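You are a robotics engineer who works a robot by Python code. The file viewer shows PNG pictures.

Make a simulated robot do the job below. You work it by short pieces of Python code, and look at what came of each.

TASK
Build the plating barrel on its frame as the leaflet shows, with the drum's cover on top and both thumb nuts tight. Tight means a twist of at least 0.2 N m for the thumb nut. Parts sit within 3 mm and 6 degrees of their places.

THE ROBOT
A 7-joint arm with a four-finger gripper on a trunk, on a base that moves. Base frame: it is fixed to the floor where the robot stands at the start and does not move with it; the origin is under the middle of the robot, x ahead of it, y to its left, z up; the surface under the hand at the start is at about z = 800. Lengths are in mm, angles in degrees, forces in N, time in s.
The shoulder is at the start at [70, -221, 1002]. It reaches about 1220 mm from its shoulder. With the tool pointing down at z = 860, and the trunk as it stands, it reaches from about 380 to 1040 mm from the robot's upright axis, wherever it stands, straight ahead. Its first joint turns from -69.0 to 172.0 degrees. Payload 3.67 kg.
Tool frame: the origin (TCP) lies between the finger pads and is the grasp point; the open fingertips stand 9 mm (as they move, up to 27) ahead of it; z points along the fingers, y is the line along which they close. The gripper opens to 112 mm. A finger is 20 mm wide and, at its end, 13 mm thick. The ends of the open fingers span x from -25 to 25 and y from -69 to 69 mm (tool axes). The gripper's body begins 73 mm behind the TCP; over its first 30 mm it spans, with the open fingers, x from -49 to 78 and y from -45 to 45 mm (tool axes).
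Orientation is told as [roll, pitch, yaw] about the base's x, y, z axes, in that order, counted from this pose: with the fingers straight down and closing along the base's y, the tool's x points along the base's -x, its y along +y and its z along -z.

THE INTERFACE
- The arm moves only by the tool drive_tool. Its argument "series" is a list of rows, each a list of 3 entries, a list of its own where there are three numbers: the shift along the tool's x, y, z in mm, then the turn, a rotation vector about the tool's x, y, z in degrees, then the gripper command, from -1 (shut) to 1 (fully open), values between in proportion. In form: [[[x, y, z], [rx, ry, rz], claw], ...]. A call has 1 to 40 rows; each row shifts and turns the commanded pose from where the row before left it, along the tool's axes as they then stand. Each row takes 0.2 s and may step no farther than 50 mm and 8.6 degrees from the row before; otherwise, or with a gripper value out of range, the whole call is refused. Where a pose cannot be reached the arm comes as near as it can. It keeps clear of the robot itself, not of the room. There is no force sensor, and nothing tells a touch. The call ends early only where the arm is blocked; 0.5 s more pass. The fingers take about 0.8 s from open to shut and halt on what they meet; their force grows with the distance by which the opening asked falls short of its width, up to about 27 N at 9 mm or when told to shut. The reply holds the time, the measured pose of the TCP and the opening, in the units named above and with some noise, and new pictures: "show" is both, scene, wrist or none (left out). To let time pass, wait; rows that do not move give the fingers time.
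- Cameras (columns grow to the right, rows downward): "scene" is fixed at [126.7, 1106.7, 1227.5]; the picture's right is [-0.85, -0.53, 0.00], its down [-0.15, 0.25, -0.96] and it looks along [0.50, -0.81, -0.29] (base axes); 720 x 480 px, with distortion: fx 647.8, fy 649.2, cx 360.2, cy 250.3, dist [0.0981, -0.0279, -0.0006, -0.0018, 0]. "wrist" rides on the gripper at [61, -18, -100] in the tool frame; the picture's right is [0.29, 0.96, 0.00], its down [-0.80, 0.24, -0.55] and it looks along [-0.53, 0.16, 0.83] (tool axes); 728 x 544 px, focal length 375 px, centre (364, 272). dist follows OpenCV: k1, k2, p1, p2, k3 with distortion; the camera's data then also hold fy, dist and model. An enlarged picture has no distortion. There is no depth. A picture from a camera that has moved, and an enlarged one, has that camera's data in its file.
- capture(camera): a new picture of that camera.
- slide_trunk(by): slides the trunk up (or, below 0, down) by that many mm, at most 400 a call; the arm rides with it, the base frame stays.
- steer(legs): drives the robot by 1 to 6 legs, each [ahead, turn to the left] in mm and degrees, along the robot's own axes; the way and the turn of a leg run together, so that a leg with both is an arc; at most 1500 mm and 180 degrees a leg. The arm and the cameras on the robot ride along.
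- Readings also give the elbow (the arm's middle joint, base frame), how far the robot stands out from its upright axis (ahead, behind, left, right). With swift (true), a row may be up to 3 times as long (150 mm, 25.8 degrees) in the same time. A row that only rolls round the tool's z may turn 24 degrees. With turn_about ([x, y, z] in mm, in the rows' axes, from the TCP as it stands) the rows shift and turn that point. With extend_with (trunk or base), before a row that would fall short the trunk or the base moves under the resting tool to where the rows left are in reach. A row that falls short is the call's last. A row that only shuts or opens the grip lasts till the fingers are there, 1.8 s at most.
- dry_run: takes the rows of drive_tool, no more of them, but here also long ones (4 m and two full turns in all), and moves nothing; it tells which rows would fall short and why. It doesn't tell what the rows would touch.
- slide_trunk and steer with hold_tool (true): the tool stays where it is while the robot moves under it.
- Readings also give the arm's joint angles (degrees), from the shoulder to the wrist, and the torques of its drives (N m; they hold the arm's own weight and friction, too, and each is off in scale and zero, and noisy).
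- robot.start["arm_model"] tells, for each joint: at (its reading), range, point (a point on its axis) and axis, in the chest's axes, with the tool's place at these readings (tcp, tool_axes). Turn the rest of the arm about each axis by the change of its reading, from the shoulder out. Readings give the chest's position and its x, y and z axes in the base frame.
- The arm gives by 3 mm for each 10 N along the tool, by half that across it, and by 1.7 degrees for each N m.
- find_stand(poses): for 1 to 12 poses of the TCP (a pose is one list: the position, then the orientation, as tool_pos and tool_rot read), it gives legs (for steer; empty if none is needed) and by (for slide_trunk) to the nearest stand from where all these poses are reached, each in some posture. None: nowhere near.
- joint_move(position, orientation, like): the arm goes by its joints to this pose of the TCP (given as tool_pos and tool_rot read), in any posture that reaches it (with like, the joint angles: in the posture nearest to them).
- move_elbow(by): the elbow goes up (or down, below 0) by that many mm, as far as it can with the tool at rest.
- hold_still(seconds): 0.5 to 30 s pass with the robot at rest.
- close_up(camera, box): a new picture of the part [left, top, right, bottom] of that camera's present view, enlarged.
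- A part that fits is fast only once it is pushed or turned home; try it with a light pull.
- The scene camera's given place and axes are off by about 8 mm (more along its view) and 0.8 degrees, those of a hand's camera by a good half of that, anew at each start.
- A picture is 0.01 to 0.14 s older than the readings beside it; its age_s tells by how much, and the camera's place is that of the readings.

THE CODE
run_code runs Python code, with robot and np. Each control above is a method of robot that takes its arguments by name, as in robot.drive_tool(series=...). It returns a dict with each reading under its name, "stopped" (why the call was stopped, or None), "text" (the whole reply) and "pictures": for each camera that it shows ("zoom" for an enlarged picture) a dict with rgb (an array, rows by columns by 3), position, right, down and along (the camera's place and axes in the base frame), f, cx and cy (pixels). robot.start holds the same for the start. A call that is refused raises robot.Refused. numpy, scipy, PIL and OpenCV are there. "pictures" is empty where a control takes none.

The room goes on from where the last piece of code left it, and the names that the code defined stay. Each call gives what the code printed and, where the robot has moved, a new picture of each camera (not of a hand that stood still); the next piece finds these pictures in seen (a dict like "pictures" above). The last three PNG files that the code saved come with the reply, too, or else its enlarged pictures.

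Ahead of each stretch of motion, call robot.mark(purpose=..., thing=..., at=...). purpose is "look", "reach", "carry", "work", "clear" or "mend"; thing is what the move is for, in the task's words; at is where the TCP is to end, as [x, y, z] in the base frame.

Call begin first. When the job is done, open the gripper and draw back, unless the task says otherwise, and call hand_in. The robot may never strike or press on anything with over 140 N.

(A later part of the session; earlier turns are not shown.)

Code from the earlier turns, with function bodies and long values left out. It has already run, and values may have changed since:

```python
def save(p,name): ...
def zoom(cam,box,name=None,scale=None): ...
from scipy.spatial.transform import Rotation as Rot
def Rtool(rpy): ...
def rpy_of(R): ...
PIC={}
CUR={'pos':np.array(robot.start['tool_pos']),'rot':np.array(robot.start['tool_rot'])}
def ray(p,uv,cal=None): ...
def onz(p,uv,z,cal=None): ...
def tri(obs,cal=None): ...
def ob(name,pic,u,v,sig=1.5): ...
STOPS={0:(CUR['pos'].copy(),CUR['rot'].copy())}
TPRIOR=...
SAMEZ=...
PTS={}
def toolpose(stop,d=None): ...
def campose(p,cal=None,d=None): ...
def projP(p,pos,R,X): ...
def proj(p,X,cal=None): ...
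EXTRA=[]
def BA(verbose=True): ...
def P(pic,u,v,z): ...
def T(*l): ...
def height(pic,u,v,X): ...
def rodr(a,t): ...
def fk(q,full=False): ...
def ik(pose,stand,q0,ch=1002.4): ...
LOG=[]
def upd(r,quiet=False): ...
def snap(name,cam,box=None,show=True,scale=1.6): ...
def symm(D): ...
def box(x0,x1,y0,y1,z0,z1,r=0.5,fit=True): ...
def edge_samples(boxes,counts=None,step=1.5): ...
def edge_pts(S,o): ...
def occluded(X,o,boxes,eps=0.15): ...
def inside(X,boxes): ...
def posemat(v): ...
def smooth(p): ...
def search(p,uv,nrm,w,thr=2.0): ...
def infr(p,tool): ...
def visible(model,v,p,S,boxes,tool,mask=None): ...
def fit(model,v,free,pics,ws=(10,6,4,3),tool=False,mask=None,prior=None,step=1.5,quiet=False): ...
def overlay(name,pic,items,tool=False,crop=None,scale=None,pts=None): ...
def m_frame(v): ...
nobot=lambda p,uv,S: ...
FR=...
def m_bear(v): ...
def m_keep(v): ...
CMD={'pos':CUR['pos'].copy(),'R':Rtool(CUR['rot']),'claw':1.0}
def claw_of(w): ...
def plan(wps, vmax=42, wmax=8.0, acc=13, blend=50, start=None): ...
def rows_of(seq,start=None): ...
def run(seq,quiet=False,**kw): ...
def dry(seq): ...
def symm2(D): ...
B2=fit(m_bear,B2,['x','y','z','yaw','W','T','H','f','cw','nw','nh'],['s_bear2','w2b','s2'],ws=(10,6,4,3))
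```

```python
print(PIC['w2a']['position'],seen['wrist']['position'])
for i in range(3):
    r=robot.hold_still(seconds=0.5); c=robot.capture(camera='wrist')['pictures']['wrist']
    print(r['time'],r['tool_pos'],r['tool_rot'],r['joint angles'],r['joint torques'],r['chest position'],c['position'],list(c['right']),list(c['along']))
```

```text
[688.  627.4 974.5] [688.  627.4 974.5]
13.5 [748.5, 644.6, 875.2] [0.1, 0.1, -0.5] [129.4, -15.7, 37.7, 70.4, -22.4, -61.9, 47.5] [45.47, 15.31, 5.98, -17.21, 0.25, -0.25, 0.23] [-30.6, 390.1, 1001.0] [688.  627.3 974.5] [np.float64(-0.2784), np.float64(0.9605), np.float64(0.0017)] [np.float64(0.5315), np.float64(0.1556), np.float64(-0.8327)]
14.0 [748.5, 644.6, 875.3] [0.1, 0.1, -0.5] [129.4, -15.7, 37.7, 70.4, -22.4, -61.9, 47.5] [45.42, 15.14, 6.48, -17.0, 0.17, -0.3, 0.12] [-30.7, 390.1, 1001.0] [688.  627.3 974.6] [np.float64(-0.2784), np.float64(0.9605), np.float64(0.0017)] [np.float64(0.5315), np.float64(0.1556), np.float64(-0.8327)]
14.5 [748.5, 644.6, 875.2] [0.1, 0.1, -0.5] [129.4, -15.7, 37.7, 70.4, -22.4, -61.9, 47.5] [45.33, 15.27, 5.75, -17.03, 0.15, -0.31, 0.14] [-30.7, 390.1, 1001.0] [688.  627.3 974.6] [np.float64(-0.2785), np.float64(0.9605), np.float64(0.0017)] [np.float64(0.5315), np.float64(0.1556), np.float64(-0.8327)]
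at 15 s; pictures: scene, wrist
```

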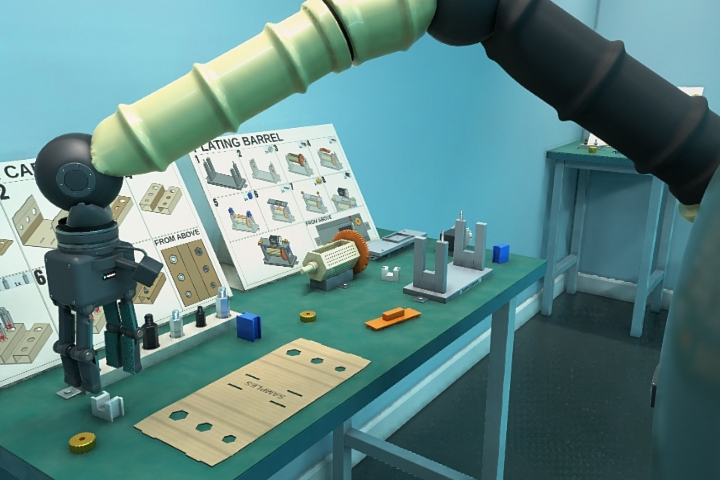

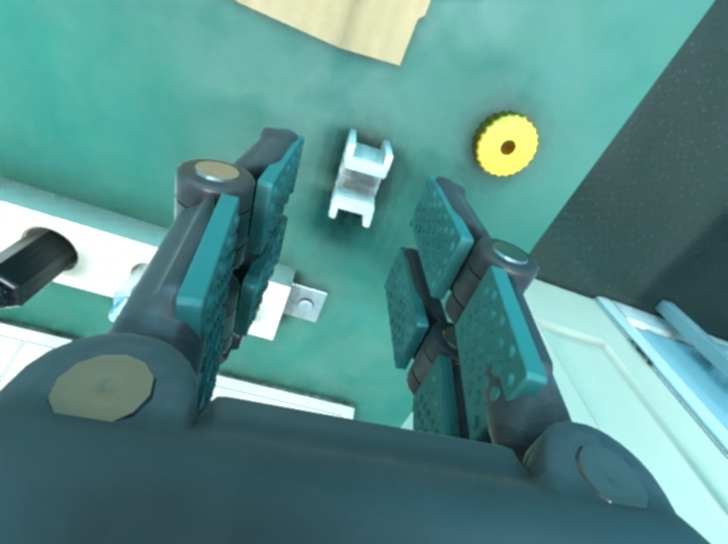

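```python
def camR(p):
    R=np.stack([p['right'],p['down'],p['along']],1); U,_,Vt=np.linalg.svd(R); return U@Vt
RAW={}
for pn in ['w0_frame','w1_a','w2a']:
    p=PIC[pn]; RAW[p['stop']]=(STOPS[p['stop']][0].copy(),STOPS[p['stop']][1].copy(),p['position'].copy(),camR(p))
MM={}
def setM(show=False):
    ts=[];Rs=[]
    for s,(t,rot,c,Rc) in RAW.items(): Rs.append(Rtool(rot).T@Rc)
    MR=Rot.from_matrix(np.array(Rs)).mean().as_matrix()
    for s,(t,rot,c,Rc) in RAW.items(): ts.append((Rc@MR.T).T@(c-t))
    ts=np.array(ts); MM['t']=np.clip(ts.mean(0),[60.5,-18.5,-100.5],[61.5,-17.5,-99.5]); MM['R']=MR
    if show: print('M',ts.mean(0),ts.std(0),len(ts),Rot.from_matrix(np.array(Rs)@MR.T).as_rotvec(degrees=True).std(0))
    for s in RAW: STOPS[s]=truepose(*RAW[s][2:])
def truepose(c,Rc):
    R=Rc@MM['R'].T; return c-R@MM['t'],rpy_of(R)
setM(True)
def upd(r,quiet=False):
    c=robot.capture(camera='wrist')['pictures']['wrist']; s=max(STOPS)+1
    RAW[s]=(np.array(r['tool_pos'],float),np.array(r['tool_rot'],float),c['position'].copy(),camR(c))
    STOPS[s]=truepose(*RAW[s][2:]); CUR['pos'],CUR['rot']=STOPS[s][0].copy(),STOPS[s][1].copy(); CUR['stop']=s
    CUR['open']=r['opening']; CUR['q']=np.array(r['joint angles']); CUR['tq']=np.array(r['joint torques']); CUR['r']=r
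    LOG.append({k:v for k,v in r.items() if k not in('pictures','text')})
    if not quiet: print('stop',s,'t',r['time'],'pos',CUR['pos'],'rot',CUR['rot'],'read',r['tool_pos'],'open',r['opening'],'\n  q',CUR['q'],'tq',CUR['tq'],'chest z',r['chest position'][2])
CUR['pos'],CUR['rot']=STOPS[2]
print(STOPS)
SIGP,SIGR=0.1,0.02
BA(False)
for n in ['studL','studR','nut1','nut2','card3','T:padA','T:padB','T:hub3','T:hub4','T:k44p','T:k44m']: print(n,PTS[n])
B2=dict(x=745.3,y=647.2,z=800,yaw=-0.6,W=34,T=19,H=23.6,f=3.1,cw=23.6,nw=14,nh=10.8)
B2=fit(m_bear,B2,['x','y','z','yaw'],['s_bear2','w2b','s2'],ws=(14,10,6))
B2=fit(m_bear,B2,['x','y','z','yaw','W','T','H','f','cw','nw','nh'],['s_bear2','w2b','s2'],ws=(6,4,3))
overlay('a.png','w2b',[(m_bear,B2)],crop=(350,20,750,480))
```

```text
M [ 60.45 -17.64 -99.33] [0.12 0.69 0.25] 3 [0.04 0.06 0.03]
{0: (array([ 636.28,   12.47, 1147.65]), array([0.06, 0.06, 0.02])), 1: (array([ 605.84,  405.76, 1147.15]), array([-0.12,  0.02,  0.12])), 2: (array([748.63, 644.57, 875.  ]), array([ 0.06,  0.02, -0.54]))}
rms 0.4384389109698679 scene [ 2.1  -4.4  -2.   -0.08  1.32 -0.24] [0.6  1.2  0.53 0.04 0.04 0.03] 
wrist [ 4.32  2.09 -1.05  0.01  0.31  0.06] [0.19 0.63 0.91 0.05 0.04 0.04]
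studL [557.44  75.47 927.97]
studR [588.66 -87.94 927.88]
nut1 [704.72 283.16 811.1 ]
nut2 [713.55 705.74 811.11]
card3 [697.67 650.93 801.94]
T:padA [-25.15 -57.38   9.27]
T:padB [ 25.25 -58.92   9.23]
T:hub3 [ 26.23  28.04 -78.35]
T:hub4 [ 26.31 -28.   -78.25]
T:k44p [ 26.54  35.02 -22.86]
T:k44m [ 26.49 -35.2  -22.95]
{'x': 744.56, 'y': 647.37, 'z': 800.35, 'yaw': -0.79} n [182, 199, 191] med 0.42
{'x': 744.52, 'y': 647.38, 'z': 800.63, 'yaw': -0.74, 'W': 33.77, 'T': 18.97, 'H': 22.95, 'f': 3.18, 'cw': 24.05, 'nw': 12.7, 'nh': 10.71} n [186, 200, 186] med 0.3
at 15 s; pictures: a.png
```

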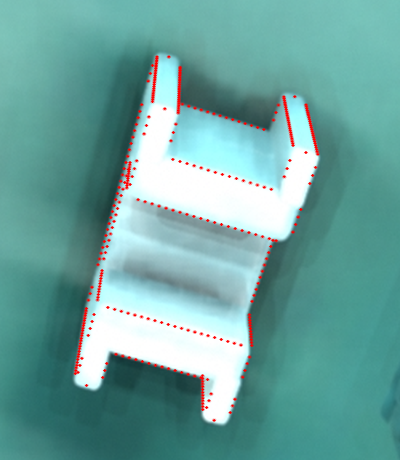

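```python
def grip(w): return [(CMD['pos'].copy(),CMD['R'].copy(),claw_of(w))]
def then_grip(seq,w,n=1): return seq+[(seq[-1][0],seq[-1][1],claw_of(w))]*n
seq=plan([dict(pos=[744.7,647.3,853],rot=[0,0,-0.75],w=40,b=8),dict(pos=[744.7,647.3,835],v=14,w=34)])
seq=then_grip(seq,0)
r=run(seq)
snap('w3','wrist',[250,110,490,340]); snap('s3','scene',[50,350,170,430])
```

```text
stop 3 t 16.2 pos [744.52 647.41 834.85] rot [-0.1   0.11 -0.71] read [743.8, 648.2, 835.4] open 18.9 
  q [126.6 -15.9  38.1  71.5 -25.1 -59.2  49.9] tq [ 45.83  14.87   6.39 -16.23   0.27  -0.19   0.22] chest z 1001.5
  rows 5 err pos [-0.18  0.11 -0.15] err rot [-0.1   0.11  0.04] None
at 16 s; pictures: scene, wrist, w3.png, s3.png
```

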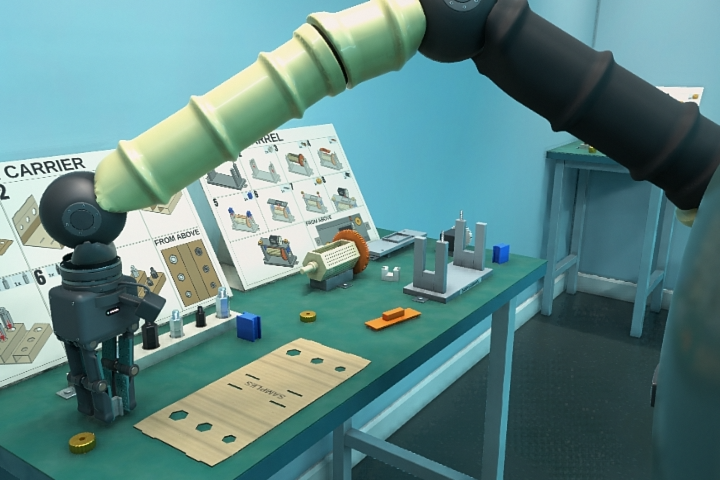

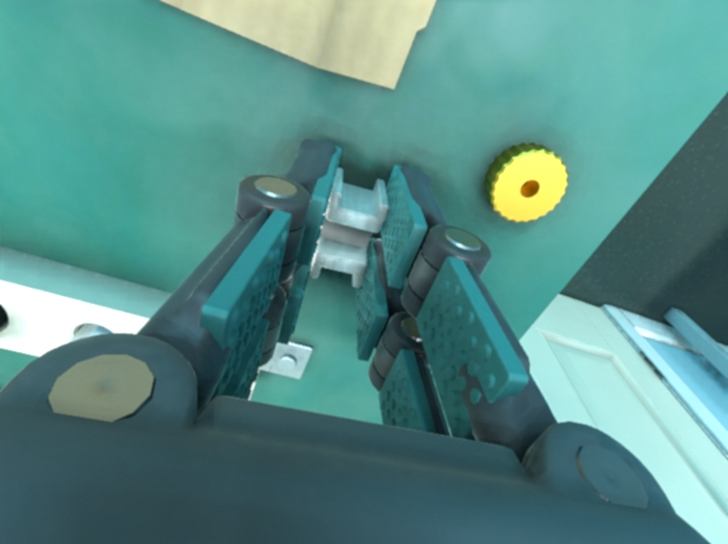

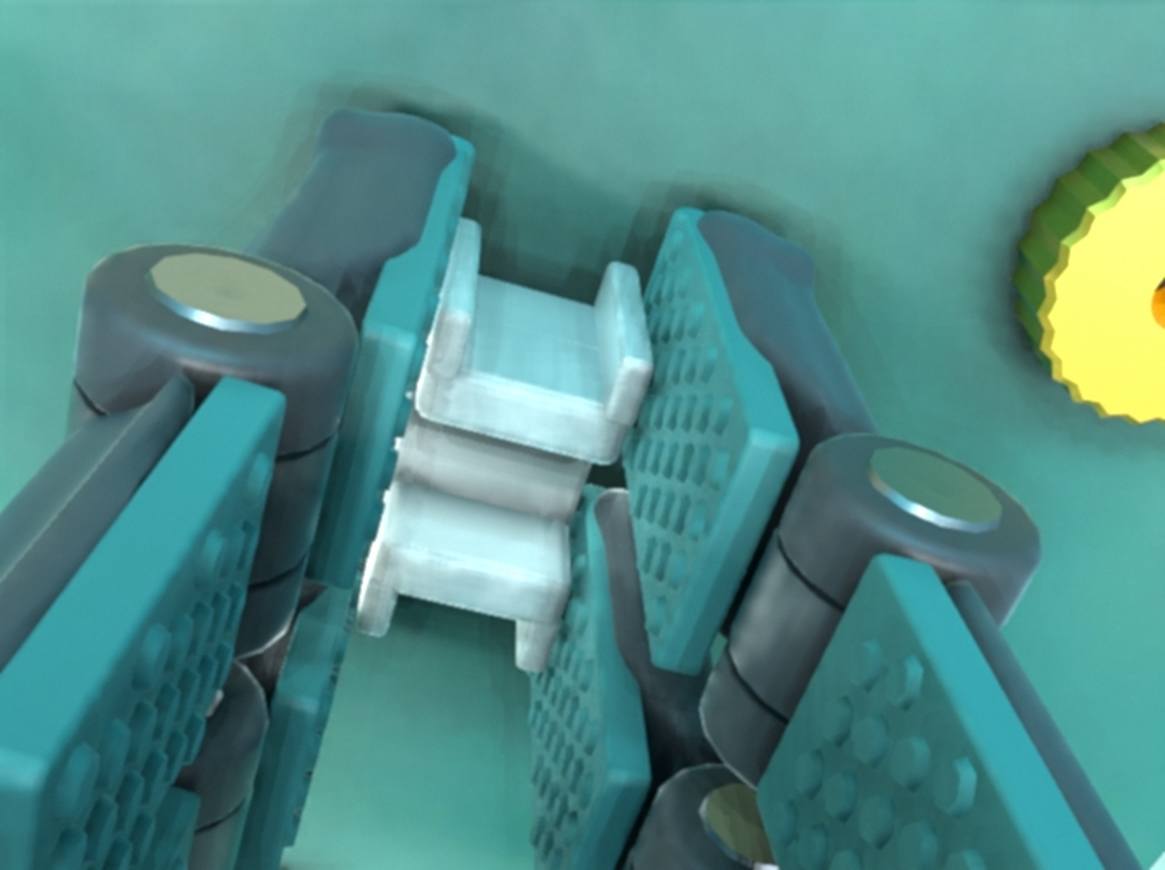

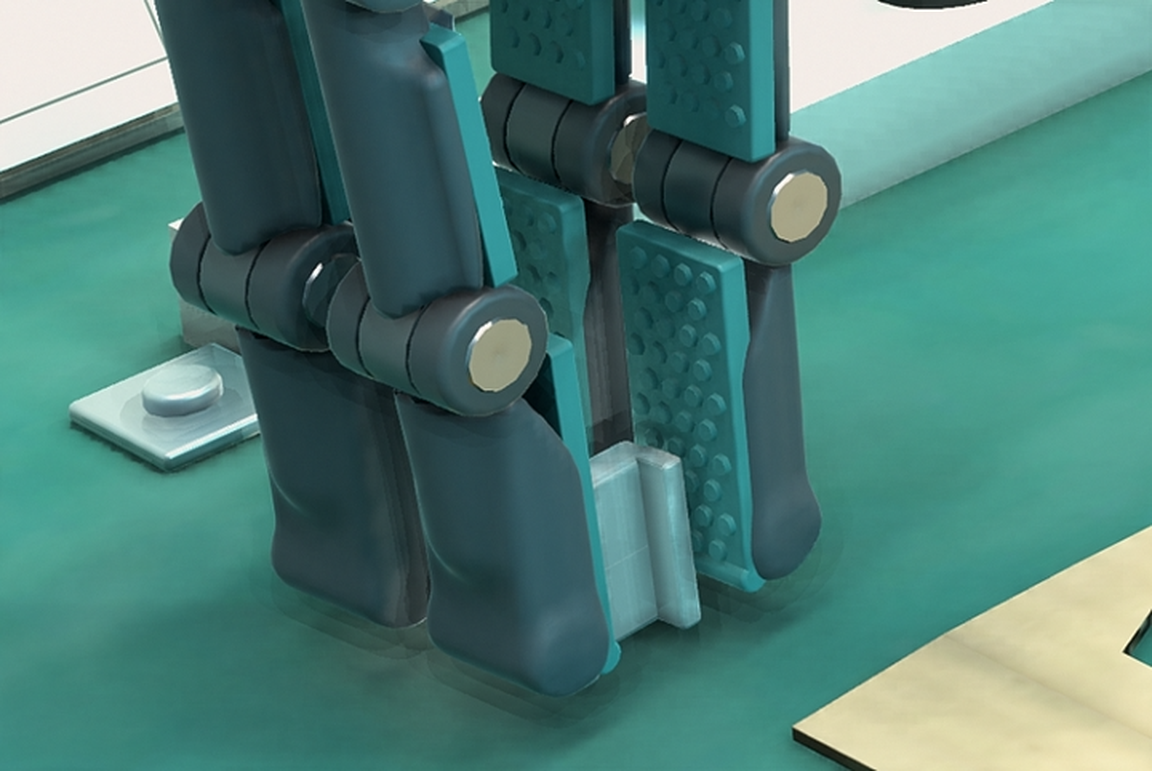

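```python
FR.update(x=573.2,y=-6.3,z=799.2)
FR=fit(m_frame,FR,['x','y','z','yaw','bw','bl','sp','t','sw','uw','H','hs'],['s_frame1','s_frame2','w0_frame','w0_bear'],ws=(14,10,6,4,3),mask=nobot)
def frp(x,y,z=0):
    t,Q=posemat(FR); return t+Q@np.array([x,y,z],float)
SL=frp(0,FR['sp']); print(SL, FR['z']+FR['H'])
seq=plan([dict(pos=[744.7,647.3,905],b=50),dict(pos=[SL[0],SL[1],1005],rot=[0,0,FR['yaw']],b=45),dict(pos=[SL[0],SL[1],951],v=18)])
dry(seq)
robot.mark(purpose='carry',thing='first white bearing',at=[SL[0],SL[1],881])
r=run(seq)
snap('w4','wrist',[250,80,490,310]); snap('s4','scene',[375,190,495,270])
```

```text
{'x': 572.61, 'y': -6.43, 'z': 799.4, 'yaw': -5.05, 'bw': 89.62, 'bl': 200.29, 'sp': 80.18, 't': 11.37, 'sw': 24.55, 'uw': 64.94, 'H': 108.57, 'hs': 46.65} n [620, 618, 312, 118] med 0.43
[579.68  73.44 799.4 ] 907.9716409376894
dry 21 every row is in reach
stop 4 t 20.9 pos [578.77  73.32 952.6 ] rot [-0.03 -0.11 -4.92] read [578.4, 73.7, 952.4] open 18.5 
  q [162.9  32.9  11.6 118.6 -42.8 -57.   34.2] tq [ 27.6  -18.39  10.05 -13.93   0.12  -0.31   0.17] chest z 1001.6
  rows 21 err pos [-0.91 -0.12  1.6 ] err rot [-0.04 -0.1   0.13] None
at 21 s; pictures: scene, wrist, w4.png, s4.png
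```

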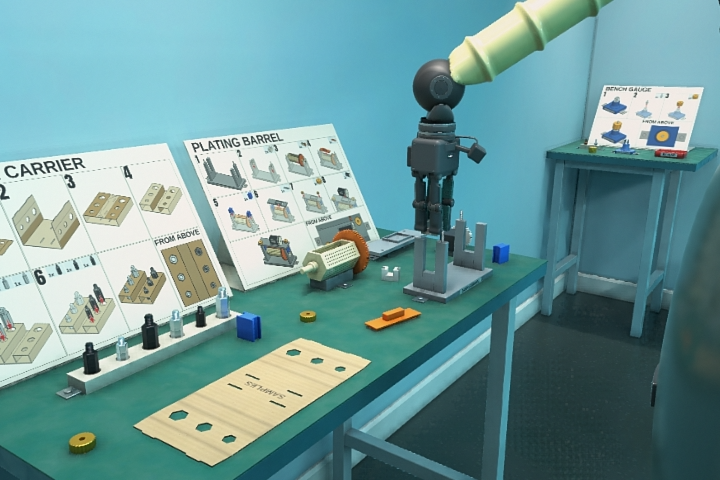

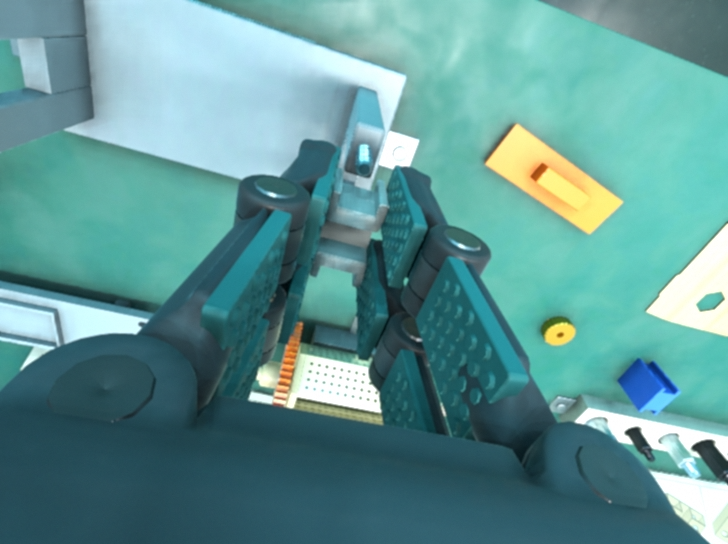

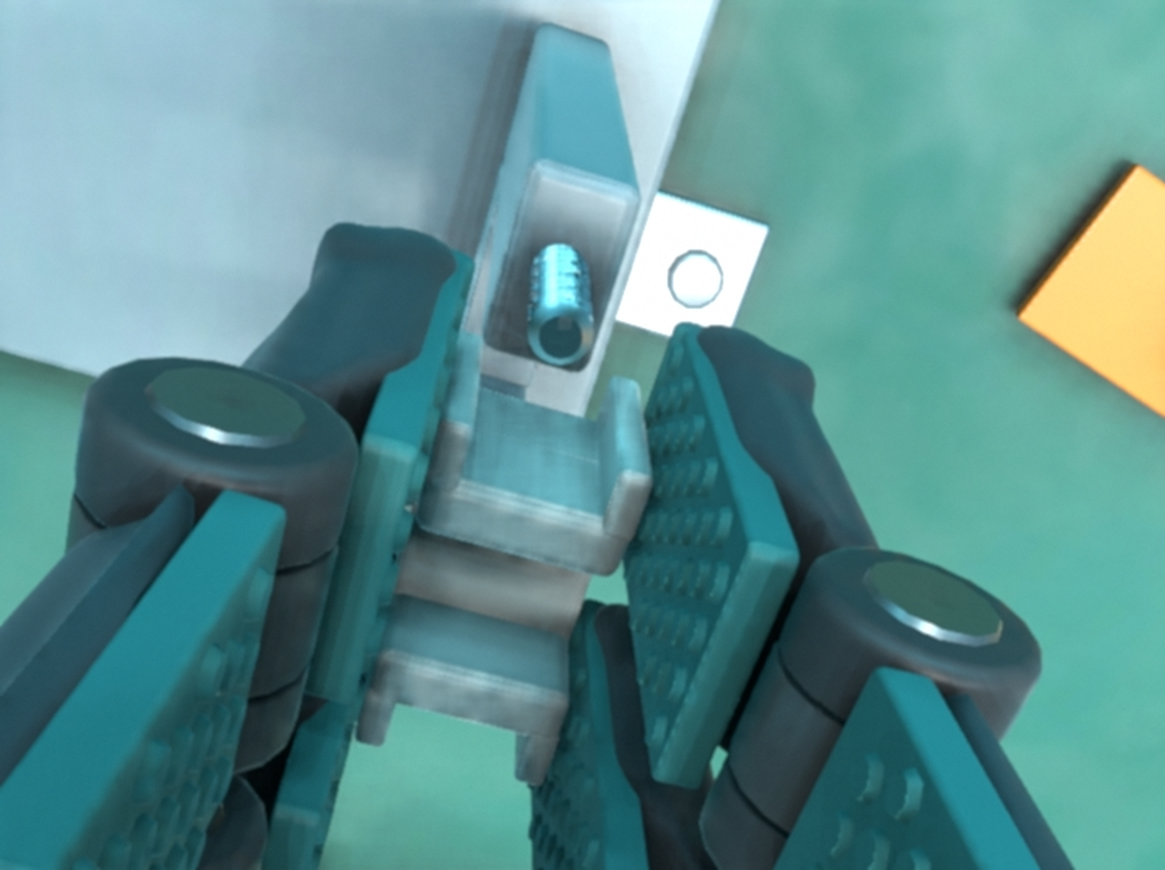

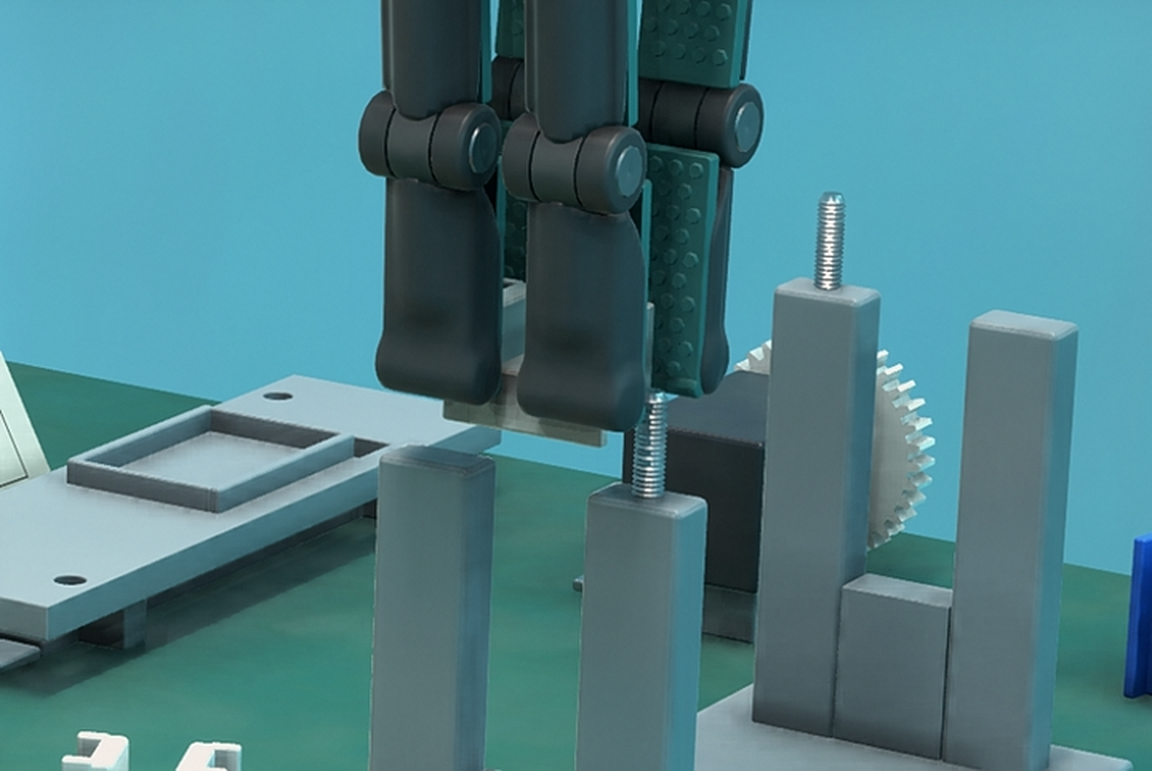

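```python
snap('w4a','wrist',[470,100,710,280]);
snap('w4b','wrist',[0,0,200,150],show=False);
snap('w4c','wrist',[310,110,430,230]);
snap('s4a','scene',[395,125,515,205]);
```

```text
at 21 s; pictures: w4a.png, w4c.png, s4a.png
```

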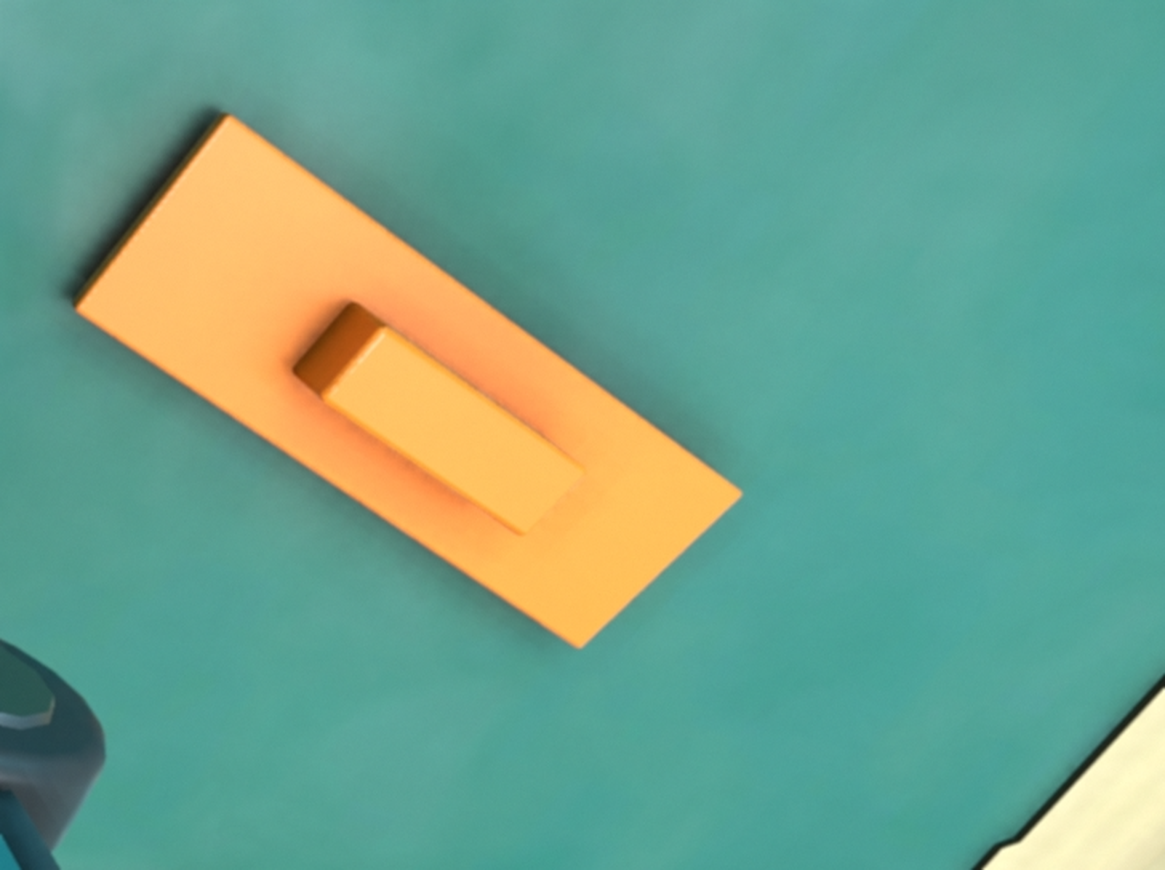

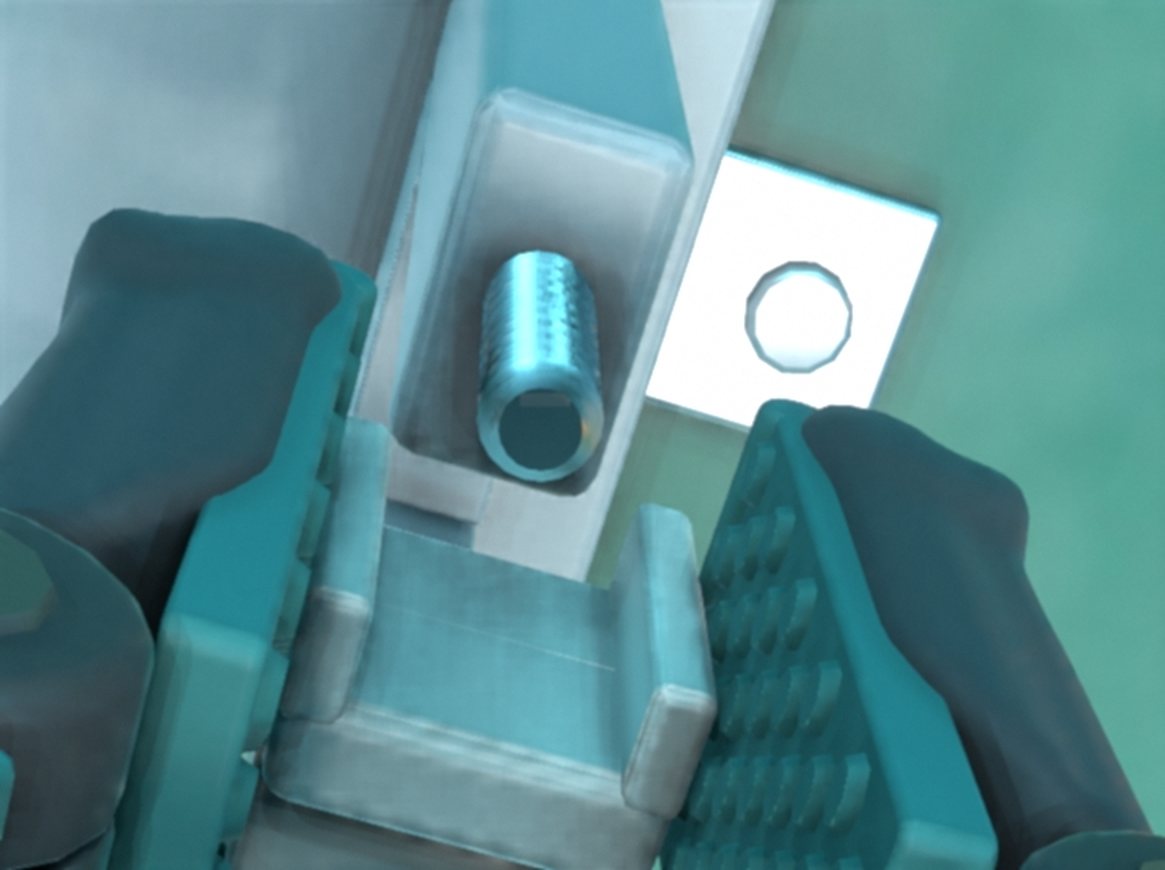

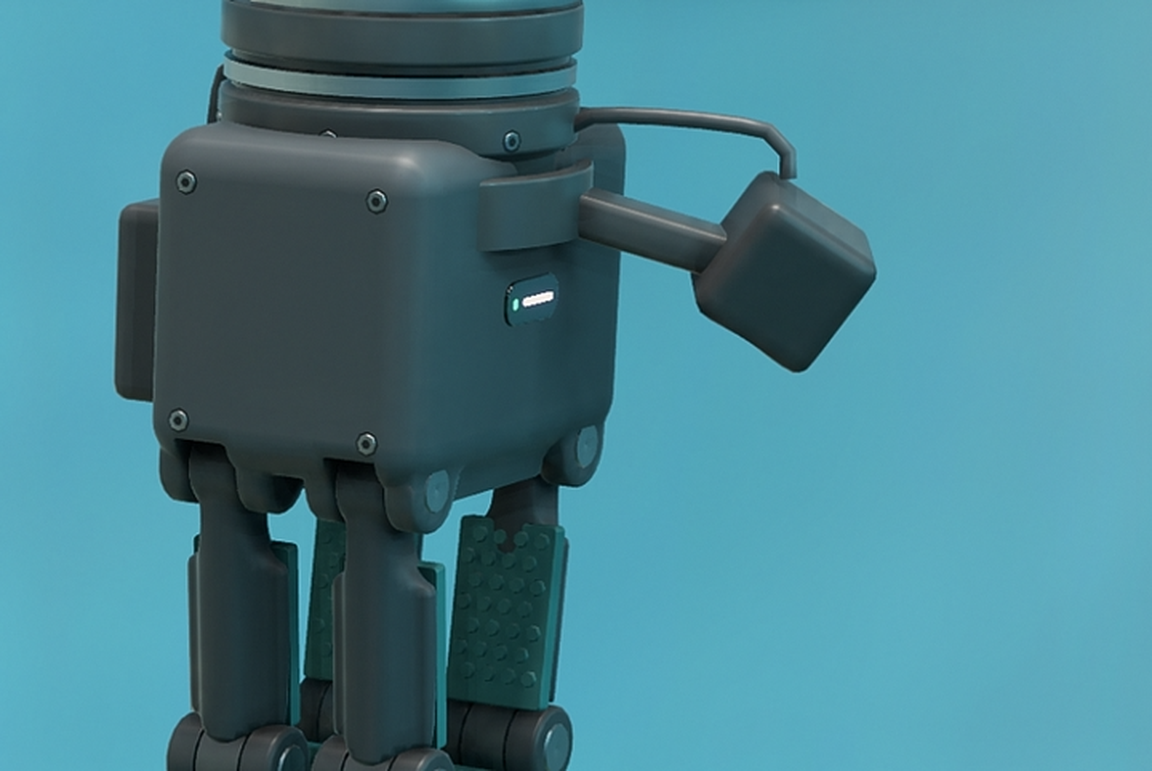

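```python
for n,l in {
 'covA':[('w4a',581,649)],'covB':[('w4a',743,493)],'covC':[('w4a',230,114)],'covD':[('w4a',76,309)],
 'studL':[('w4c',540,430,2)],'tabL':[('w4c',799,317,2)],'studR':[('s4',832,196)],
 'T:scr1':[('s4a',185,182)],'T:scr2':[('s4a',377,201)],'T:scr3':[('s4a',178,420)],'T:scr4':[('s4a',366,443)],
 'T:hub3':[('s4a',437,491)],'T:hub4':[('s4a',587,445)],
}.items():
    for o in l: ob(n,*o)
setM(True); BA(False)
for n in ['studL','studR','nut1','nut2','tabL','T:hub3','T:hub4']: print(n,PTS[n])
FR=fit(m_frame,FR,['x','y','z','yaw','bw','bl','sp','t','sw','uw','H','hs'],['s_frame1','s_frame2','w0_frame','w0_bear','w4b'],ws=(10,6,4,3),mask=nobot)
# held bearing in tool frame (tool z points down -> roll 180)
HB=dict(B2,x=0,y=0,z=34.5,roll=180,pitch=0,yaw=0,H=23.5,nw=13.8)
HB=fit(m_bear,HB,['x','y','z','pitch','yaw'],['w4','w4c'],ws=(14,10,6,4),tool=True,prior={'pitch':1,'yaw':1})
overlay('a.png','w4c',[(m_bear,HB,True),(m_frame,FR)]); overlay('b.png','s4',[(m_bear,HB,True),(m_frame,FR)],crop=(300,250,800,600),scale=1.6)
```

```text
M [ 60.26 -17.95 -99.31] [0.29 0.62 0.3 ] 5 [0.04 0.06 0.08]
rms 0.5152427278541062 scene [ 2.32 -4.22 -2.26 -0.06  1.32 -0.26] [0.52 1.17 0.5  0.03 0.03 0.03] 
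wrist [ 4.68  1.76 -1.23 -0.01  0.26  0.01] [0.18 0.62 0.9  0.04 0.04 0.03]
studL [557.35  75.1  928.13]
studR [588.4  -88.14 927.99]
nut1 [704.63 282.89 810.97]
nut2 [713.19 705.74 810.97]
tabL [582.21 104.82 805.62]
T:hub3 [ 26.58  28.13 -78.23]
T:hub4 [ 26.6  -28.11 -78.18]
{'x': 572.48, 'y': -6.62, 'z': 799.48, 'yaw': -5.04, 'bw': 89.75, 'bl': 200.06, 'sp': 80.14, 't': 11.53, 'sw': 24.56, 'uw': 64.91, 'H': 108.58, 'hs': 46.69} n [620, 619, 314, 118, 79] med 0.44
{'x': -0.4, 'y': -0.12, 'z': 33.34, 'pitch': -0.7, 'yaw': -0.3} n [180, 109] med 0.84
at 21 s; pictures: a.png, b.png
```

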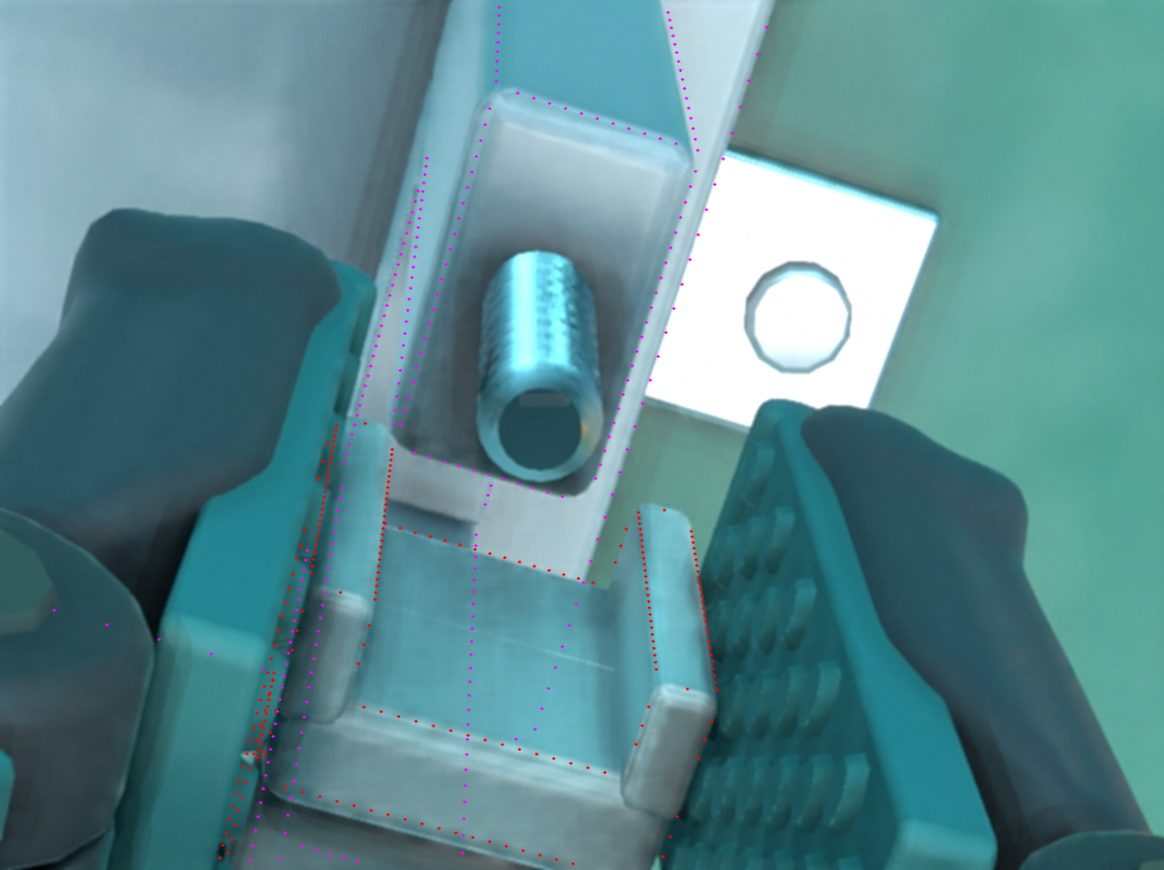

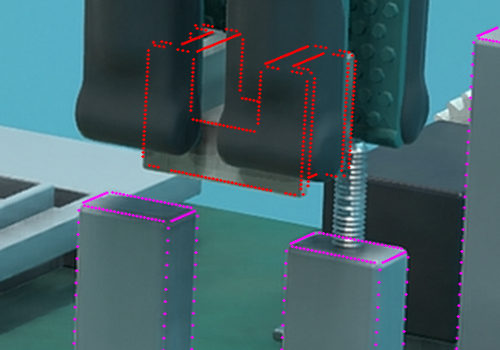

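```python
def mk(p,uv,S):
    if p['cam']=='scene': return (S[:,2]<4)&(S[:,1]<-5)
    return S[:,1]<7.5
HB.update(pitch=0,yaw=0,z=34)
HB=fit(m_bear,HB,['x','y','z'],['w4','w4c','s4'],ws=(8,6,4),tool=True,mask=mk,step=0.7)
HB=fit(m_bear,HB,['x','y','z','cw','H','pitch'],['w4','w4c','s4'],ws=(4,3),tool=True,mask=mk,step=0.7,prior={'pitch':0.3})
B2=fit(m_bear,B2,['x','y','z','yaw'],['s_bear2','w2b','s2'],ws=(6,4,3))
t,Q=toolpose(3); print('from grasp',Q.T@(np.array([B2['x'],B2['y'],B2['z']])-t))
def held_in_frame(H,stop=None,pt=(0,0,0)):
    t,Q=toolpose(CUR['stop'] if stop is None else stop); h,Rh=posemat(H); f,Rf=posemat(FR)
    return Rf.T@(t+Q@(h+Rh@np.array(pt,float))-f), Rot.from_matrix(Rf.T@Q@Rh).as_euler('xyz',degrees=True)
print(held_in_frame(HB))
overlay('a.png','w4',[(m_bear,HB,True)],crop=(300,280,720,820));overlay('b.png','s4',[(m_bear,HB,True),(m_frame,FR)],crop=(700,600,1500,1100),scale=3.2)
```

```text
{'x': -0.3, 'y': -0.17, 'z': 33.75} n [260, 166, 52] med 0.7
{'x': -0.32, 'y': -0.18, 'z': 33.71, 'cw': 23.57, 'H': 23.42, 'pitch': -0.17} n [256, 165, 51] med 0.49
{'x': 744.21, 'y': 647.4, 'z': 800.48, 'yaw': -0.72} n [171, 184, 171] med 0.31
from grasp [ 0.22 -0.17 34.35]
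(array([ -0.42,  80.36, 119.19]), array([   0.05,    0.24, -179.93]))
at 21 s; pictures: a.png, b.png
```

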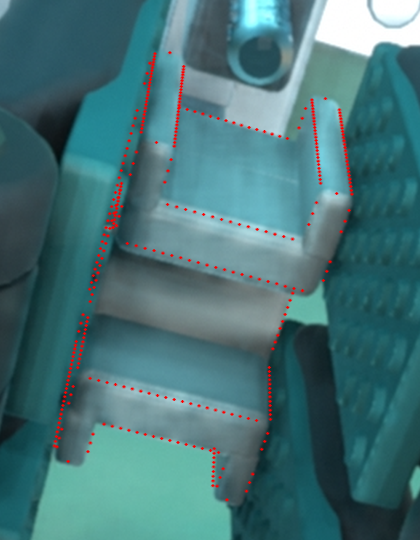

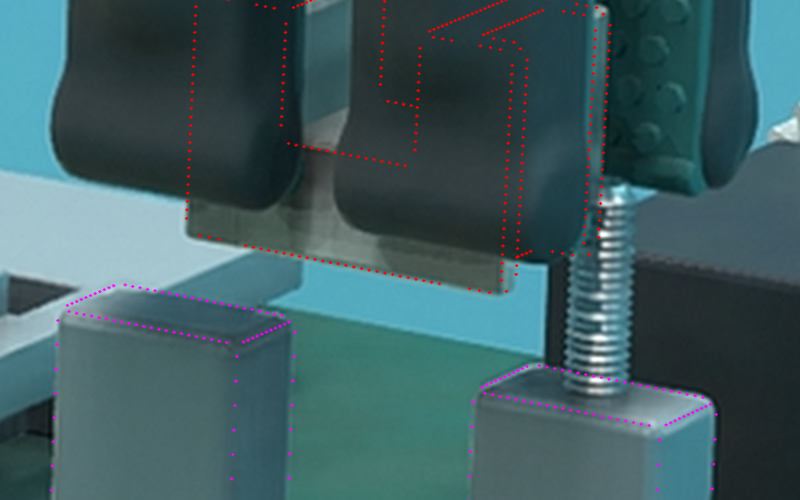

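```python
def frd(dx,dy,dz): return posemat(FR)[1]@np.array([dx,dy,dz],float)
def sync():
    CMD['pos']=CUR['pos'].copy()
sync()
p0=CMD['pos'].copy()
seq=plan([dict(pos=p0+frd(0.42,-0.22,-5),v=8,b=2),dict(pos=p0+frd(0.42,-0.22,-17),v=5)])
r=run(seq)
print(held_in_frame(HB))
snap('w5','wrist',[310,110,430,230]); snap('s5','scene',[375,195,495,275])
```

```text
stop 5 t 22.0 pos [580.24  72.92 934.65] rot [-0.01 -0.05 -5.06] read [579.0, 73.1, 934.0] open 18.5 
  q [161.7  32.7  11.  119.2 -43.5 -55.   34.5] tq [ 28.65 -18.1    9.68 -13.63  -0.13  -0.32   0.09] chest z 1001.6
  rows 4 err pos [ 1.07 -0.14 -0.95] err rot [-0.01 -0.05 -0.  ] None
(array([  1.09,  79.74, 101.46]), array([  0.01,   0.22, 179.99]))
at 22 s; pictures: scene, wrist, w5.png, s5.png
```

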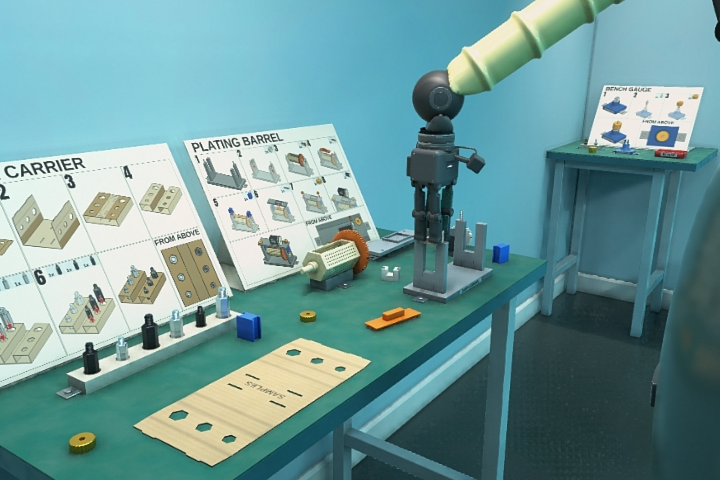

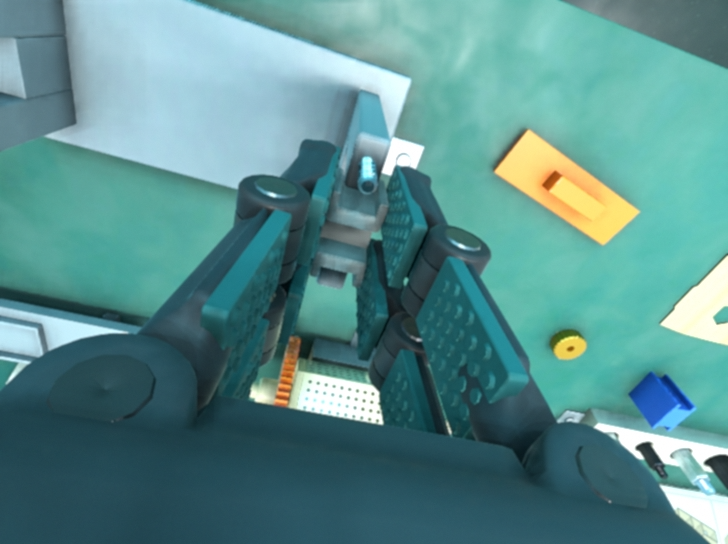

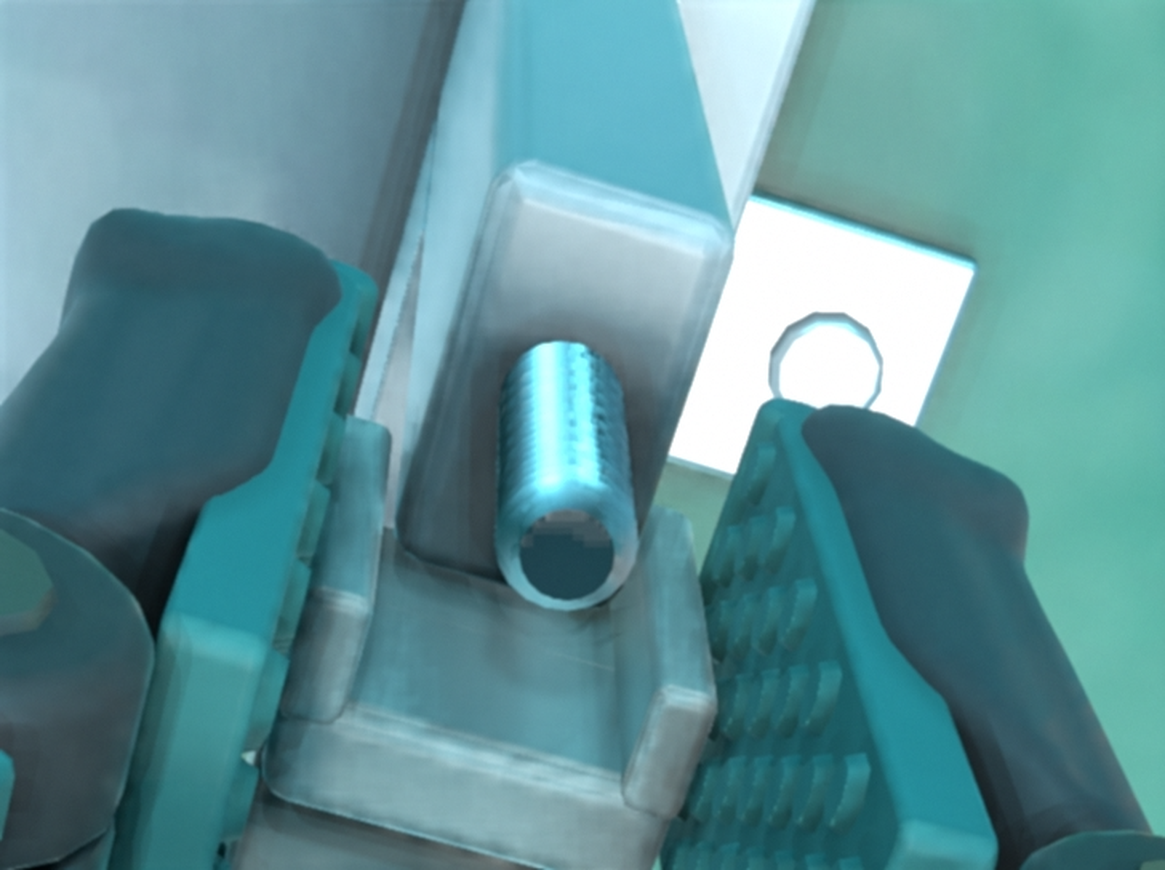

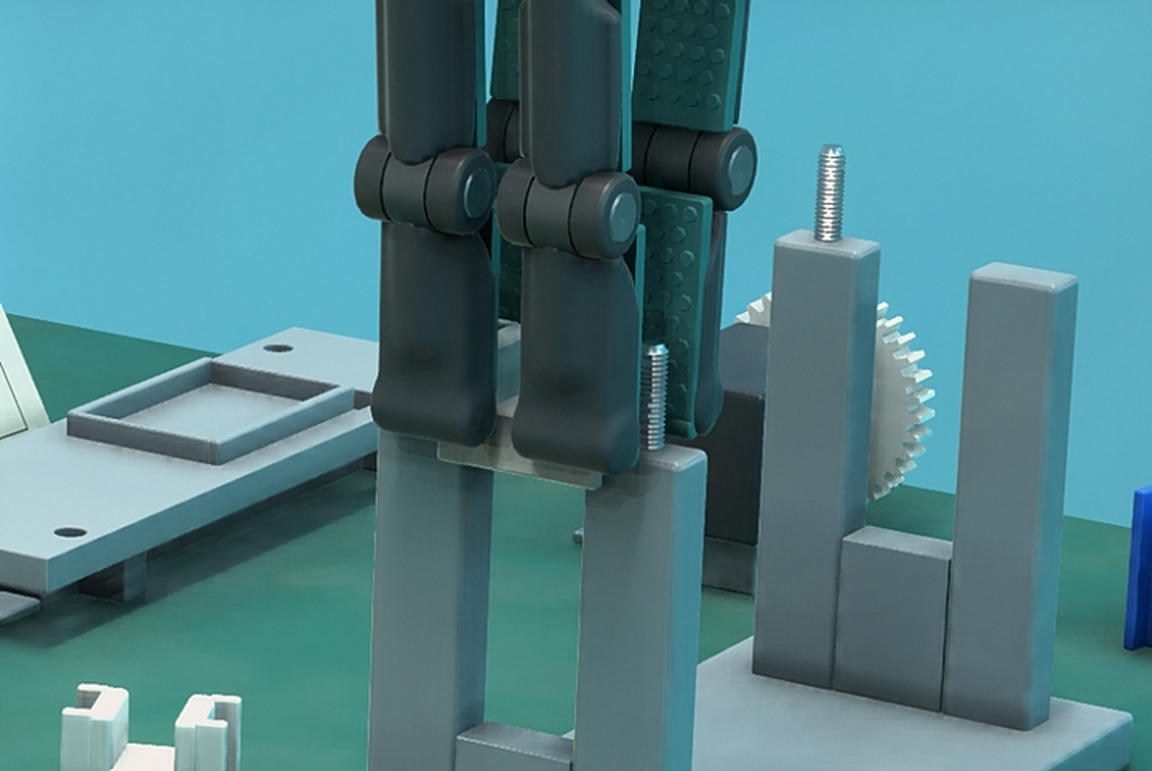

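```python
snap('w5b','wrist',[0,0,430,200],show=False);
snap('s5a','scene',[395,135,515,215],show=False);
ob('studL','w5',566,555,2)
print(proj(PIC['w5'],PTS['studL'])*1.6, proj(PIC['w4c'],PTS['studL'])*1.6)
t,Q=toolpose(5)
overlay('a.png','w5',[(m_bear,HB,True),(m_frame,FR)]); overlay('b.png','s5',[(m_bear,HB,True),(m_frame,FR)],crop=(700,700,1500,1200),scale=3.2)
overlay('c.png','s5a',[],pts=np.array([PTS[n] for n in PTS if n.startswith('T:scr') or n in('T:hub3','T:hub4')])@Q.T+t)
```

```text
[[568.54 538.98]] [[541.71 429.13]]
at 22 s; pictures: a.png, b.png, c.png
```

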